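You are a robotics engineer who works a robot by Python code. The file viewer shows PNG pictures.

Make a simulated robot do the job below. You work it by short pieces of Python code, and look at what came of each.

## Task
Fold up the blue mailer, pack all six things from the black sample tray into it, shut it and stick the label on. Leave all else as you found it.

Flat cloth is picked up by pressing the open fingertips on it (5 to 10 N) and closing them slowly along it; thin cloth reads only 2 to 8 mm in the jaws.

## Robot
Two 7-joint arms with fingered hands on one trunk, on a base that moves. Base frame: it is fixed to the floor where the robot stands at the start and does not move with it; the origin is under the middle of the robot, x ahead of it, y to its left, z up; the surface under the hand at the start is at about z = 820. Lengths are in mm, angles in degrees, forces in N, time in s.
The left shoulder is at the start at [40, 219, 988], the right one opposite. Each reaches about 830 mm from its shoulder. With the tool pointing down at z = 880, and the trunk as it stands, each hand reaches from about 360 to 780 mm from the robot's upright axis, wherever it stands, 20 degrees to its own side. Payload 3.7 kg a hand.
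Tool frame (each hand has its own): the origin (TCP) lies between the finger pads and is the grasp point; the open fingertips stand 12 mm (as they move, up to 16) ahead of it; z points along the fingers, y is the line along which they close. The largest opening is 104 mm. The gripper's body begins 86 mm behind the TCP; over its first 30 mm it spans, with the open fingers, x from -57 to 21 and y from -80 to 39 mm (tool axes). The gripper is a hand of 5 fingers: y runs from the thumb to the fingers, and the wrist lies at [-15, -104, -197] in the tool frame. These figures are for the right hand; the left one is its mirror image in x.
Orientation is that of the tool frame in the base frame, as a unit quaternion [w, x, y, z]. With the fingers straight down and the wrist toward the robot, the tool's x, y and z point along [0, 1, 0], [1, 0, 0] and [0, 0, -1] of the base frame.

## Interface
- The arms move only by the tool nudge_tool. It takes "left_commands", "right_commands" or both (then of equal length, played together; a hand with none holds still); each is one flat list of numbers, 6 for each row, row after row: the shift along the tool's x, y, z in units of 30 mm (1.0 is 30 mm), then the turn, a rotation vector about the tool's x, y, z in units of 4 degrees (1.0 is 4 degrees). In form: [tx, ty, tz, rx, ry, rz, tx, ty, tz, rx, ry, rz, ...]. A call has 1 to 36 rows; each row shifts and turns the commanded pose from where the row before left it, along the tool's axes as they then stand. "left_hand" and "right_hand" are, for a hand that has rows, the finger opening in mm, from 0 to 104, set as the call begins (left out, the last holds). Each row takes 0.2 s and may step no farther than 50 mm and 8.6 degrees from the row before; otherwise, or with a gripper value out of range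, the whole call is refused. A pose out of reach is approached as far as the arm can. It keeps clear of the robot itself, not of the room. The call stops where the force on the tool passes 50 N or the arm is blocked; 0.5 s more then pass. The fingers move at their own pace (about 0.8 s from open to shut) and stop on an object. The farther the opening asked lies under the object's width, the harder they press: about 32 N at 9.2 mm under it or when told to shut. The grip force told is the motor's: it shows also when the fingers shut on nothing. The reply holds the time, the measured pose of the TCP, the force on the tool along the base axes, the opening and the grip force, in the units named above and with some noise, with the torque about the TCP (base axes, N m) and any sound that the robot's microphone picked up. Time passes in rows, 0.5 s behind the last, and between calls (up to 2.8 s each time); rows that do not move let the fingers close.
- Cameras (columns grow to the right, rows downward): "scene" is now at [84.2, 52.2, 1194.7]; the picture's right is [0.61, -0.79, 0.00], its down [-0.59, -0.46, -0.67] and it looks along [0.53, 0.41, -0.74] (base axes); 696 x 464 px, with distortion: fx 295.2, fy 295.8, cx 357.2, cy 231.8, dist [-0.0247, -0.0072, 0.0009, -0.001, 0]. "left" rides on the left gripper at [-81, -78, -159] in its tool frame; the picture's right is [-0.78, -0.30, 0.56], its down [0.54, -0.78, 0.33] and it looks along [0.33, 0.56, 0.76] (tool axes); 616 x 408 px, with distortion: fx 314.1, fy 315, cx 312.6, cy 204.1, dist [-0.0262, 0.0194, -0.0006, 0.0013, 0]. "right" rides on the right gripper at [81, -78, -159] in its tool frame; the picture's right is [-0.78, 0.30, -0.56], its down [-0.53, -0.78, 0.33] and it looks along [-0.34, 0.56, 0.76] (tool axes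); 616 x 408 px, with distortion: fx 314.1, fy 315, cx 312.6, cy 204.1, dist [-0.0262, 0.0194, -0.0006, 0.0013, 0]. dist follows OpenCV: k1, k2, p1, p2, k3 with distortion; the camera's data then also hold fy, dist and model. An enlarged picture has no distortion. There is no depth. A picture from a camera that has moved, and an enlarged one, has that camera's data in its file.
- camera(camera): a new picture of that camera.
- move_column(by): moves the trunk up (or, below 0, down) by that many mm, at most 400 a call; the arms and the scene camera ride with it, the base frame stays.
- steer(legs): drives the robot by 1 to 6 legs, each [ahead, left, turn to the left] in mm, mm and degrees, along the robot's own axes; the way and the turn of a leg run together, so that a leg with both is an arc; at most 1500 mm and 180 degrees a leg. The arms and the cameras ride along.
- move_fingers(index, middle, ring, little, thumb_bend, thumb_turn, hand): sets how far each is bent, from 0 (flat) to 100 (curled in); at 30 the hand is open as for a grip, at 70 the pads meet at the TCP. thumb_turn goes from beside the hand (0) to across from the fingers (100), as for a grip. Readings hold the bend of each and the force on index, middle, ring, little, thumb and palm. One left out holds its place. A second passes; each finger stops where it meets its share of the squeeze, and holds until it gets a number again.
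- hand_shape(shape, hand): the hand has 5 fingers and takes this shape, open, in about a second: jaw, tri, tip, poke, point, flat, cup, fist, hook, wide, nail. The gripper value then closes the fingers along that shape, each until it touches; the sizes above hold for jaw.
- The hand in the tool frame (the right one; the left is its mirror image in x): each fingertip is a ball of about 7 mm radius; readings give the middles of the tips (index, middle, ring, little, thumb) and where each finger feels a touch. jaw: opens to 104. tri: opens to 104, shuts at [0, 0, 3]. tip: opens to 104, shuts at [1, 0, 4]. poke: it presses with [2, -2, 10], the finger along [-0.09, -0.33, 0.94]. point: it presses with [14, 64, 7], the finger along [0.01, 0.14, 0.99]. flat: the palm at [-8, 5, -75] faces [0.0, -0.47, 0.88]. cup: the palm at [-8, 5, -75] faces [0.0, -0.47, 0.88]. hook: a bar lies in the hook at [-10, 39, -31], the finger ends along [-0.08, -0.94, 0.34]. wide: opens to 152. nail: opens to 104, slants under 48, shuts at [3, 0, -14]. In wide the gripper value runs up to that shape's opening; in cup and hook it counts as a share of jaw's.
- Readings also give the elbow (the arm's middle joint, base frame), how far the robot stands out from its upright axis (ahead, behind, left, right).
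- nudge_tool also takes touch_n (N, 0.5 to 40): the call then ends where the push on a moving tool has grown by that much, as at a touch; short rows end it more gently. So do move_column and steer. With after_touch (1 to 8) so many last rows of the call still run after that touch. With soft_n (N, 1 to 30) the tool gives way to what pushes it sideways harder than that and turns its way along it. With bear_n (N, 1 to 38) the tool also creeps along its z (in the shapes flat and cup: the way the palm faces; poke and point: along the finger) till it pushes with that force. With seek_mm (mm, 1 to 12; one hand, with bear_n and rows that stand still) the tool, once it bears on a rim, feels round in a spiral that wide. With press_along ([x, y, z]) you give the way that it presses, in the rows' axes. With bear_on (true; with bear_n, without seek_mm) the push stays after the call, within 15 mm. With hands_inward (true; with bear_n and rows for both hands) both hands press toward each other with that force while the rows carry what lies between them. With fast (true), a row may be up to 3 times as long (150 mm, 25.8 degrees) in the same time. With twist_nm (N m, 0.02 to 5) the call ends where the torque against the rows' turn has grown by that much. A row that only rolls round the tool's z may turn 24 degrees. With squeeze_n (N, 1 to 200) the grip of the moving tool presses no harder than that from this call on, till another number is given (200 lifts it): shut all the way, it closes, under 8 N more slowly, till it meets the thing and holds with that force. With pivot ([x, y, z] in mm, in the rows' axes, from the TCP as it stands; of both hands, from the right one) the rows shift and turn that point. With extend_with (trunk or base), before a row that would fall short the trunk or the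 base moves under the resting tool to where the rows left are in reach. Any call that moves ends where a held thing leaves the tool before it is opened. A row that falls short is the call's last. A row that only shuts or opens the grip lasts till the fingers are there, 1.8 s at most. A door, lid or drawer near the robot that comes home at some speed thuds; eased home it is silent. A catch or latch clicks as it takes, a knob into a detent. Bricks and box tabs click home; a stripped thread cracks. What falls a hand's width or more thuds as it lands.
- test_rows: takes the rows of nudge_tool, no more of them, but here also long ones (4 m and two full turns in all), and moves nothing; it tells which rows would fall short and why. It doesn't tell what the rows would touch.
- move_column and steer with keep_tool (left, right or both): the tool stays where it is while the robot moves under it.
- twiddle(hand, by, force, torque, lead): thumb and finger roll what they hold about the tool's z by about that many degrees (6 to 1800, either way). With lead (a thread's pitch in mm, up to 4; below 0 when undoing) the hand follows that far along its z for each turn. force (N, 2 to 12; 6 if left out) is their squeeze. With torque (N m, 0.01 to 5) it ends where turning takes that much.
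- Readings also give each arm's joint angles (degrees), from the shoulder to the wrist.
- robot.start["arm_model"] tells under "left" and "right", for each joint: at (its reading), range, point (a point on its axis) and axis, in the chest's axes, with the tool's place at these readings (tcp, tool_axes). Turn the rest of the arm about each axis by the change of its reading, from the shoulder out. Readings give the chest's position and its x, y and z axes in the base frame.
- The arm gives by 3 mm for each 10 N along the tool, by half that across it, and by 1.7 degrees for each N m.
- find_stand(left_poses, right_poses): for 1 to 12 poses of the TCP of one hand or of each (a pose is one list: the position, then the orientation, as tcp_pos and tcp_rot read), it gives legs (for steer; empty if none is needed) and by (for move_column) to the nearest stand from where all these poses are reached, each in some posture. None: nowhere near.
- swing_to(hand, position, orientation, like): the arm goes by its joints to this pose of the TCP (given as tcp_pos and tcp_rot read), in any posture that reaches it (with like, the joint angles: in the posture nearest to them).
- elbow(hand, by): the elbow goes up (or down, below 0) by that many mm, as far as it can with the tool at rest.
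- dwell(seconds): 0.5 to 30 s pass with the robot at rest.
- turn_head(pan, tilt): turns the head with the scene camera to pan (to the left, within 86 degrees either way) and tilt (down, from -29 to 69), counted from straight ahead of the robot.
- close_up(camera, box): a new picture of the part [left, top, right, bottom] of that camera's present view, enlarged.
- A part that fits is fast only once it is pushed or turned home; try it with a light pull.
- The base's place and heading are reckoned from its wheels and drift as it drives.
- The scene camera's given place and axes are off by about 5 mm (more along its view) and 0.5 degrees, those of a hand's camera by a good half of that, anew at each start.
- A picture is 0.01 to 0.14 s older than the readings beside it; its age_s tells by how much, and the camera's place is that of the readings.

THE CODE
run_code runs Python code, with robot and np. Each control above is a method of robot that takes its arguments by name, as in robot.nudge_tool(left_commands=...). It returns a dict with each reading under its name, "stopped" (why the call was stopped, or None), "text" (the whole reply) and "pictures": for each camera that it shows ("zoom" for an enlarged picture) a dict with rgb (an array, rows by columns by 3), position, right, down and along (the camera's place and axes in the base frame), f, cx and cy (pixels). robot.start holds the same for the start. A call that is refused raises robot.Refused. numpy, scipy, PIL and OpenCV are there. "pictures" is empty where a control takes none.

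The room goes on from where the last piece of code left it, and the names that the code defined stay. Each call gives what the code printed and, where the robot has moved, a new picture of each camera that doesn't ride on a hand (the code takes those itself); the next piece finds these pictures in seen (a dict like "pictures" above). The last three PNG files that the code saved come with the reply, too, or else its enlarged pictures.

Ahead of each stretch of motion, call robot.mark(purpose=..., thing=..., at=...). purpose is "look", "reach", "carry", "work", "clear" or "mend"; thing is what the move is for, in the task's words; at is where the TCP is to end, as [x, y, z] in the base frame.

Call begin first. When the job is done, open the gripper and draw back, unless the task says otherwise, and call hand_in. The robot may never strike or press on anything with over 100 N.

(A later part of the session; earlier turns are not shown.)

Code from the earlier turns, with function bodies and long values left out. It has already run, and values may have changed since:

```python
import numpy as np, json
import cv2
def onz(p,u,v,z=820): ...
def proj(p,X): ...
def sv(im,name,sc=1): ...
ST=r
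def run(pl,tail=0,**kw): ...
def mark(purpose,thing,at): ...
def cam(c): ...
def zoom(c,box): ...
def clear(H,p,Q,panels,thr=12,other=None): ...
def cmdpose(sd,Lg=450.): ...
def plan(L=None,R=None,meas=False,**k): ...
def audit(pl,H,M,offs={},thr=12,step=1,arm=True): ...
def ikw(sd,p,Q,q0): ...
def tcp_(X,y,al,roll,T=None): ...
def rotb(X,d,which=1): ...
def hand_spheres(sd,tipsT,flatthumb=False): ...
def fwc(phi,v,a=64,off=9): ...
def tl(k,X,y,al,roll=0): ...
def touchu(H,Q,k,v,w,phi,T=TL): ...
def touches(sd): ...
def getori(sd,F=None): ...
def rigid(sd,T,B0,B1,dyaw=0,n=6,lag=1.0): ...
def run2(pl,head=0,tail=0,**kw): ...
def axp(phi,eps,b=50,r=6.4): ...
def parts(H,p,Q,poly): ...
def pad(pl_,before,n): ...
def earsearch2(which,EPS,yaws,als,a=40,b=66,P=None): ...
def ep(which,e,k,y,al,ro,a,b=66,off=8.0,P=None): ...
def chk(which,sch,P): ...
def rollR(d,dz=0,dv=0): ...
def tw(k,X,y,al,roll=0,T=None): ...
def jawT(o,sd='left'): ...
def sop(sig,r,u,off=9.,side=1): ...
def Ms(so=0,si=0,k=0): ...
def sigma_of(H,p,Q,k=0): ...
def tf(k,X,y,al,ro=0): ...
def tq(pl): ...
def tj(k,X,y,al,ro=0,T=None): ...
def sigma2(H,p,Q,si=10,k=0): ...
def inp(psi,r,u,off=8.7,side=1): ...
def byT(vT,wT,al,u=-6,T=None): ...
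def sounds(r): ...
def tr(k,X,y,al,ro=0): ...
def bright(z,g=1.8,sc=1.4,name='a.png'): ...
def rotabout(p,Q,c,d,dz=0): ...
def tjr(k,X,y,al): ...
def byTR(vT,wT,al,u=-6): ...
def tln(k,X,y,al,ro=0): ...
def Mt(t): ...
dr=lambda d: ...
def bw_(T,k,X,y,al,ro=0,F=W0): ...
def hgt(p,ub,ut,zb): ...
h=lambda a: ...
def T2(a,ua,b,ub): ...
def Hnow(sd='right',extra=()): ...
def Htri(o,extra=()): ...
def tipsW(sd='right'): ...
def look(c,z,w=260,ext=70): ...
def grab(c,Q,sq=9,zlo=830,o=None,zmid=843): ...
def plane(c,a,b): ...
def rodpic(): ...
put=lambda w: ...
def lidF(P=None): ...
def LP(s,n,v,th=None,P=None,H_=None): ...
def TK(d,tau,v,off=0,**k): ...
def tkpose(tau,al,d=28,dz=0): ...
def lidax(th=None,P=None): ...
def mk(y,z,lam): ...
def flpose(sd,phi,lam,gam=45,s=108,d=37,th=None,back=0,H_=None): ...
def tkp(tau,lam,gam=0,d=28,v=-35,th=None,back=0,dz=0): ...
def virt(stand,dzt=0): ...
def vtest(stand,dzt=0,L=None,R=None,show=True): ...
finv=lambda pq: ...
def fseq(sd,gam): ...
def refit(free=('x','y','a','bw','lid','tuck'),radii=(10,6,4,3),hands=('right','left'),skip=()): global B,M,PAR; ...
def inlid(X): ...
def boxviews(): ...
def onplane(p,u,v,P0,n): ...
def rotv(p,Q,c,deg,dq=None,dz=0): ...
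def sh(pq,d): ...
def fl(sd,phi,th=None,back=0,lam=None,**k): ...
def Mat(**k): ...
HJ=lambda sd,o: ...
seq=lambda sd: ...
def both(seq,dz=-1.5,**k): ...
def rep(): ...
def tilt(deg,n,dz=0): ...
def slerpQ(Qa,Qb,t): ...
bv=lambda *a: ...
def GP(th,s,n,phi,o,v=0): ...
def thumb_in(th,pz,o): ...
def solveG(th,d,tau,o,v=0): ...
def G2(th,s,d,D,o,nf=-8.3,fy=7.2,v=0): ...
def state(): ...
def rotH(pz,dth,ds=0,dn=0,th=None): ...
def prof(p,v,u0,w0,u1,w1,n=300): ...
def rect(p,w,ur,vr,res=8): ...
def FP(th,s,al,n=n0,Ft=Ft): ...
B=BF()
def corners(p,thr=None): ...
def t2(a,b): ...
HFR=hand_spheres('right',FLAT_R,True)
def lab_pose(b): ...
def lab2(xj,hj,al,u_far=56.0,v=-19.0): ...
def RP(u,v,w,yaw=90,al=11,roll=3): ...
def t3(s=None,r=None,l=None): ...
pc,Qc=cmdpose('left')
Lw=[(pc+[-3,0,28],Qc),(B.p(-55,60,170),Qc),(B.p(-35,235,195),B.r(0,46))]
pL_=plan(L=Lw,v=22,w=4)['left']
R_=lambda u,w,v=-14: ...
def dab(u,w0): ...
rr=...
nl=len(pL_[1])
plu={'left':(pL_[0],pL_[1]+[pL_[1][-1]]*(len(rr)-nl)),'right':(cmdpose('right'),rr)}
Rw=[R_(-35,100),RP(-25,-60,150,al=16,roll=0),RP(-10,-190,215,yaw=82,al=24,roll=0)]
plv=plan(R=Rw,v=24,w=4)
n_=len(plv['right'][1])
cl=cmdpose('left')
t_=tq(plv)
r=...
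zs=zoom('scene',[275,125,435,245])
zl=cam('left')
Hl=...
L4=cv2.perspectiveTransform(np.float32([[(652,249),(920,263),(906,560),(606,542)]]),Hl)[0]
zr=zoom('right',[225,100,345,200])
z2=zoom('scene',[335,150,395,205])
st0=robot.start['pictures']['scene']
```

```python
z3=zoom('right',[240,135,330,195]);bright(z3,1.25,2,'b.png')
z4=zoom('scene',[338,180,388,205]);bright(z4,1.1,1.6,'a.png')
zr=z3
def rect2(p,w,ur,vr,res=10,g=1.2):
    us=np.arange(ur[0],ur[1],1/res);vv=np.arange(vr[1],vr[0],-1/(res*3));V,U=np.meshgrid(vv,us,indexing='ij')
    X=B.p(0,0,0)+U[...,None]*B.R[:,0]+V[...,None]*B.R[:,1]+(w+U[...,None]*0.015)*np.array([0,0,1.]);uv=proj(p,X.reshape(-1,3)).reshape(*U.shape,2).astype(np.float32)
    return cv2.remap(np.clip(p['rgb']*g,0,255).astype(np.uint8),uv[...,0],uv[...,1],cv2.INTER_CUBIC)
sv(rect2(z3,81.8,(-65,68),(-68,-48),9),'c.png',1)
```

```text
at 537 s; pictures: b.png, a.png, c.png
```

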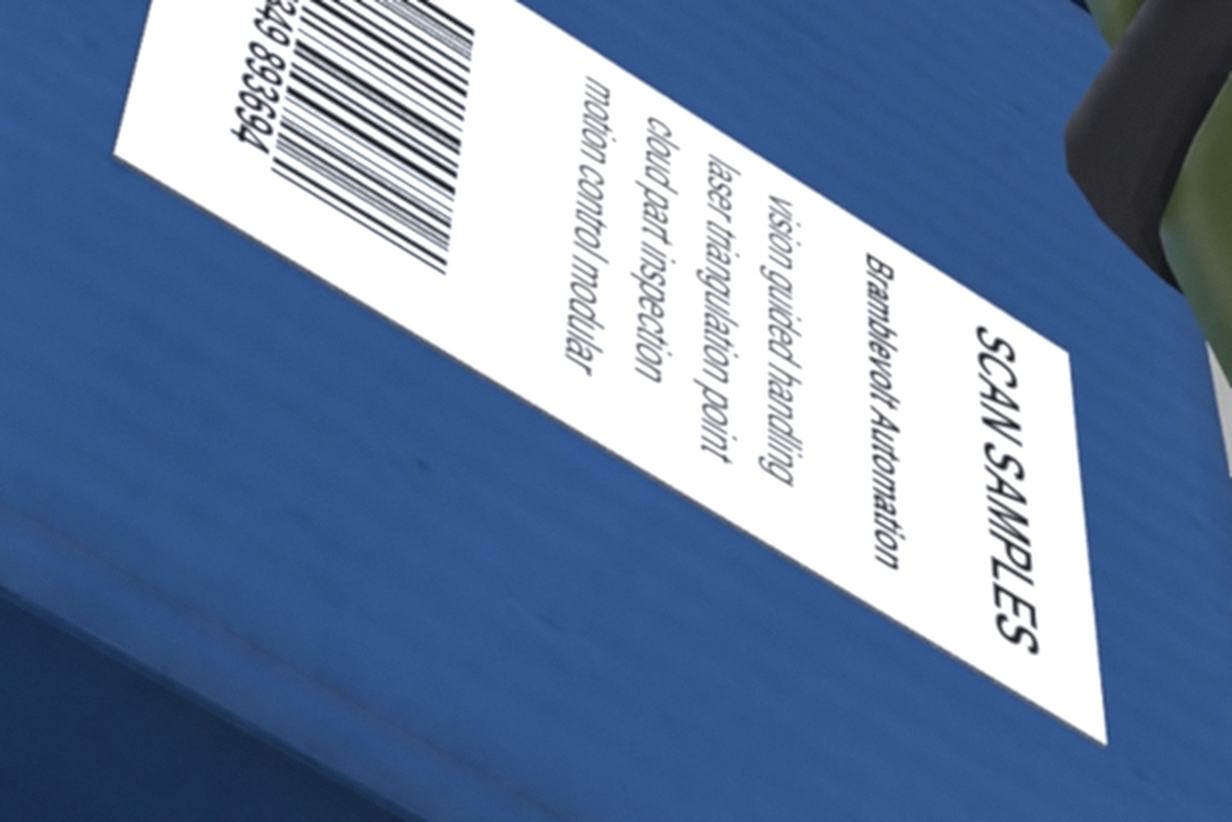

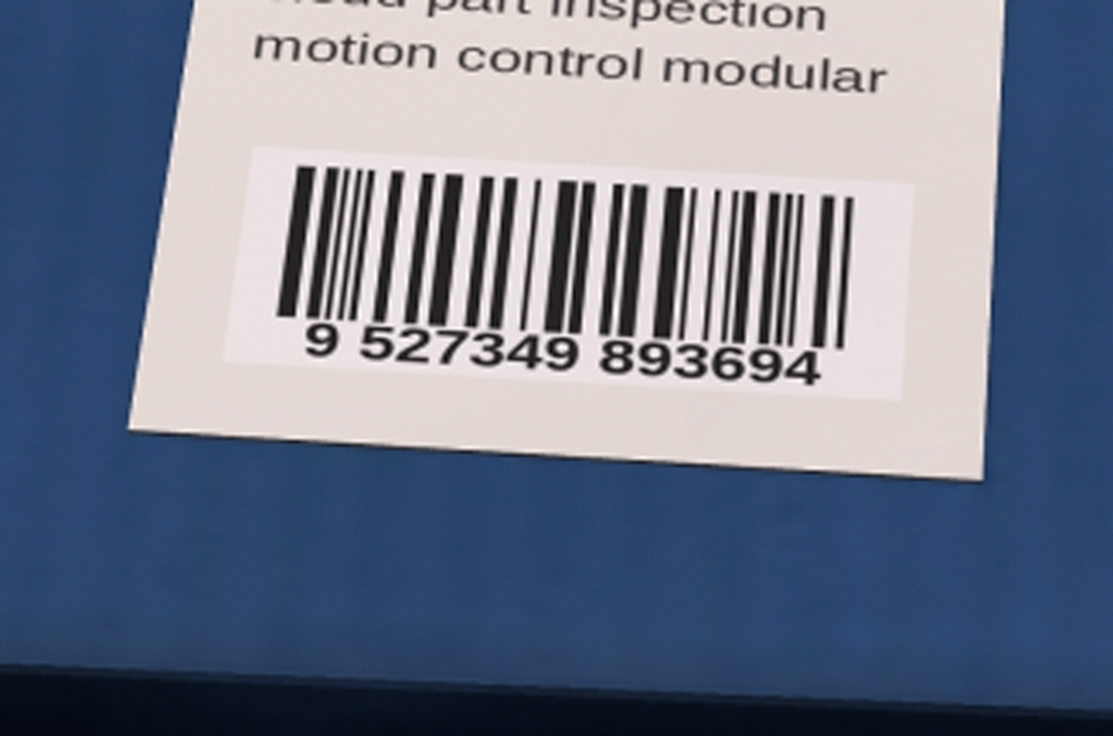

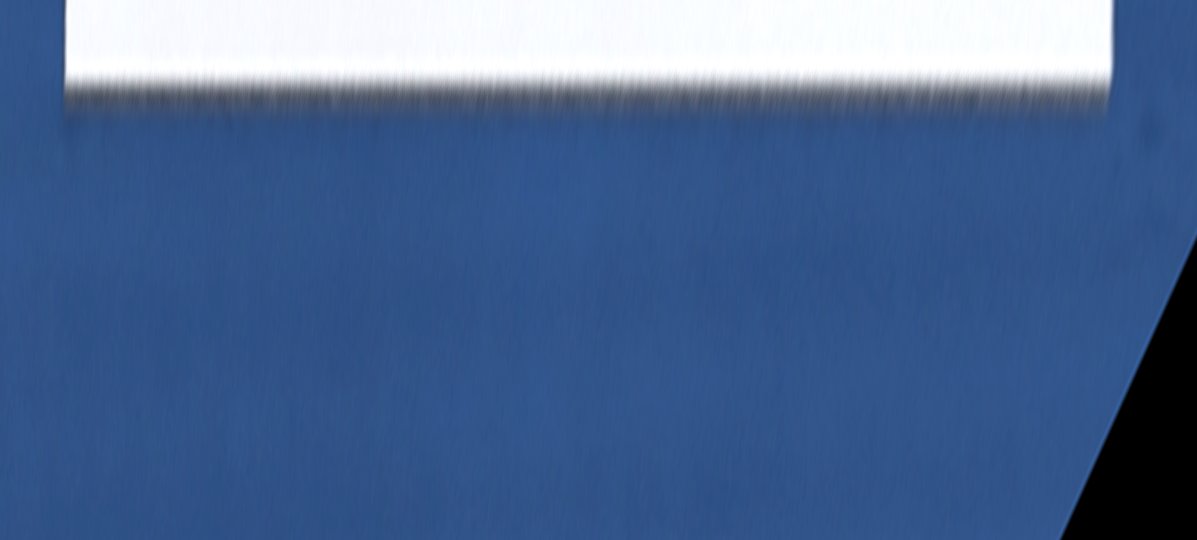

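```python
sc=cam('scene');st0=robot.start['pictures']['scene']
print('card corner start',np.round(onz(st0,811/1.6,371/1.6,822)),'now',np.round(onz(sc,229,171,822)))
print('dispenser corner start',np.round(onz(st0,533/1.6,213/1.6,820)),'now',np.round(onz(sc,76,161,820)))
print('tray corners now',np.round(onz(sc,443,221,825)),np.round(onz(sc,555,217,825)),np.round(onz(sc,412,117,825)))
z=zoom('scene',[190,10,696,300]);bright(z,1.2,2,'a.png');print(ST['text'][-700:])
```

```text
card corner start [506.  56. 822.] now [508.  65. 822.]
dispenser corner start [569. 504. 820.] now [573. 503. 820.]
tray corners now [ 325. -438.  825.] [ 330. -687.  825.] [ 735. -430.  825.]
ght_finger forces: [0.0, 0.0, 0.1, 0.0, 0.0, 0.0]
right_fingertips: [[12.2, 96.1, -23.9], [-11.8, 106.5, -18.6], [-32.6, 97.1, -22.4], [-54.8, 74.4, -35.7], [41.9, 55.2, -47.3]]
right_joint angles: [75.7, 61.3, -67.2, 77.0, 137.2, -73.0, -70.1]
right_elbow: [14.8, -739.1, 1075.4]
left joints allow a turn about the tool's z of: [40.0, -110.0]
right joints allow a turn about the tool's z of: [230.0, -100.0]
trunk travel left (down, up): [-345.0, 127.0]
robot x, y, heading: [-179.9, -246.6, -1.4]
stands out: [585.0, 376.0, 571.0, 557.0]
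chest position: [-175.2, -247.3, 1107.5]
chest axes: [[0.9996, -0.0282, -0.0015], [0.0282, 0.9996, 0.0003], [0.0015, -0.0003, 1.0]]
head pan, tilt: [-0.1, 52.0]
at 537 s; pictures: a.png
```

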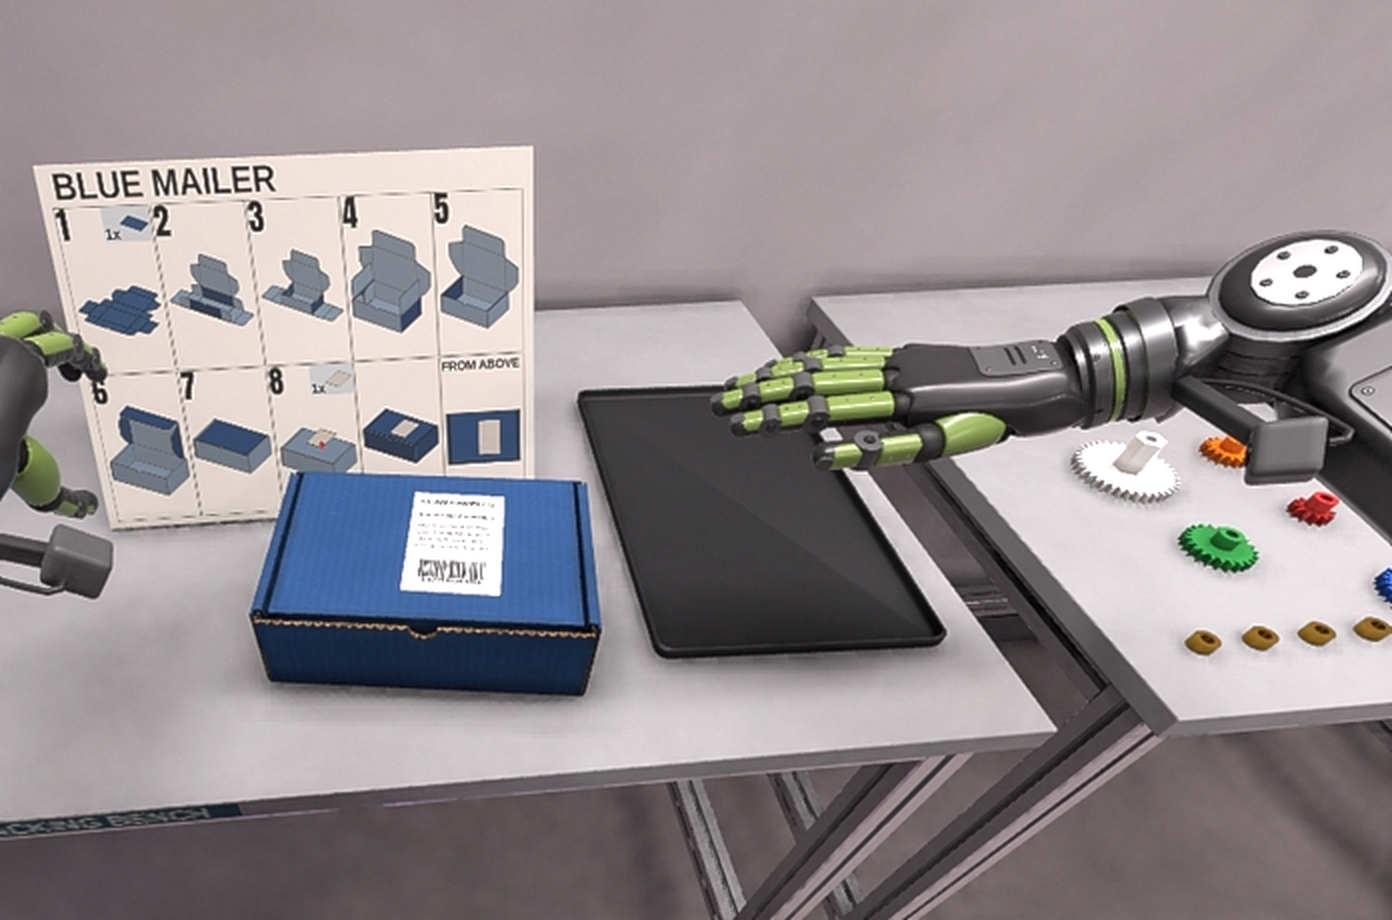

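Request:
hand_in()

```text
Handed in.
```

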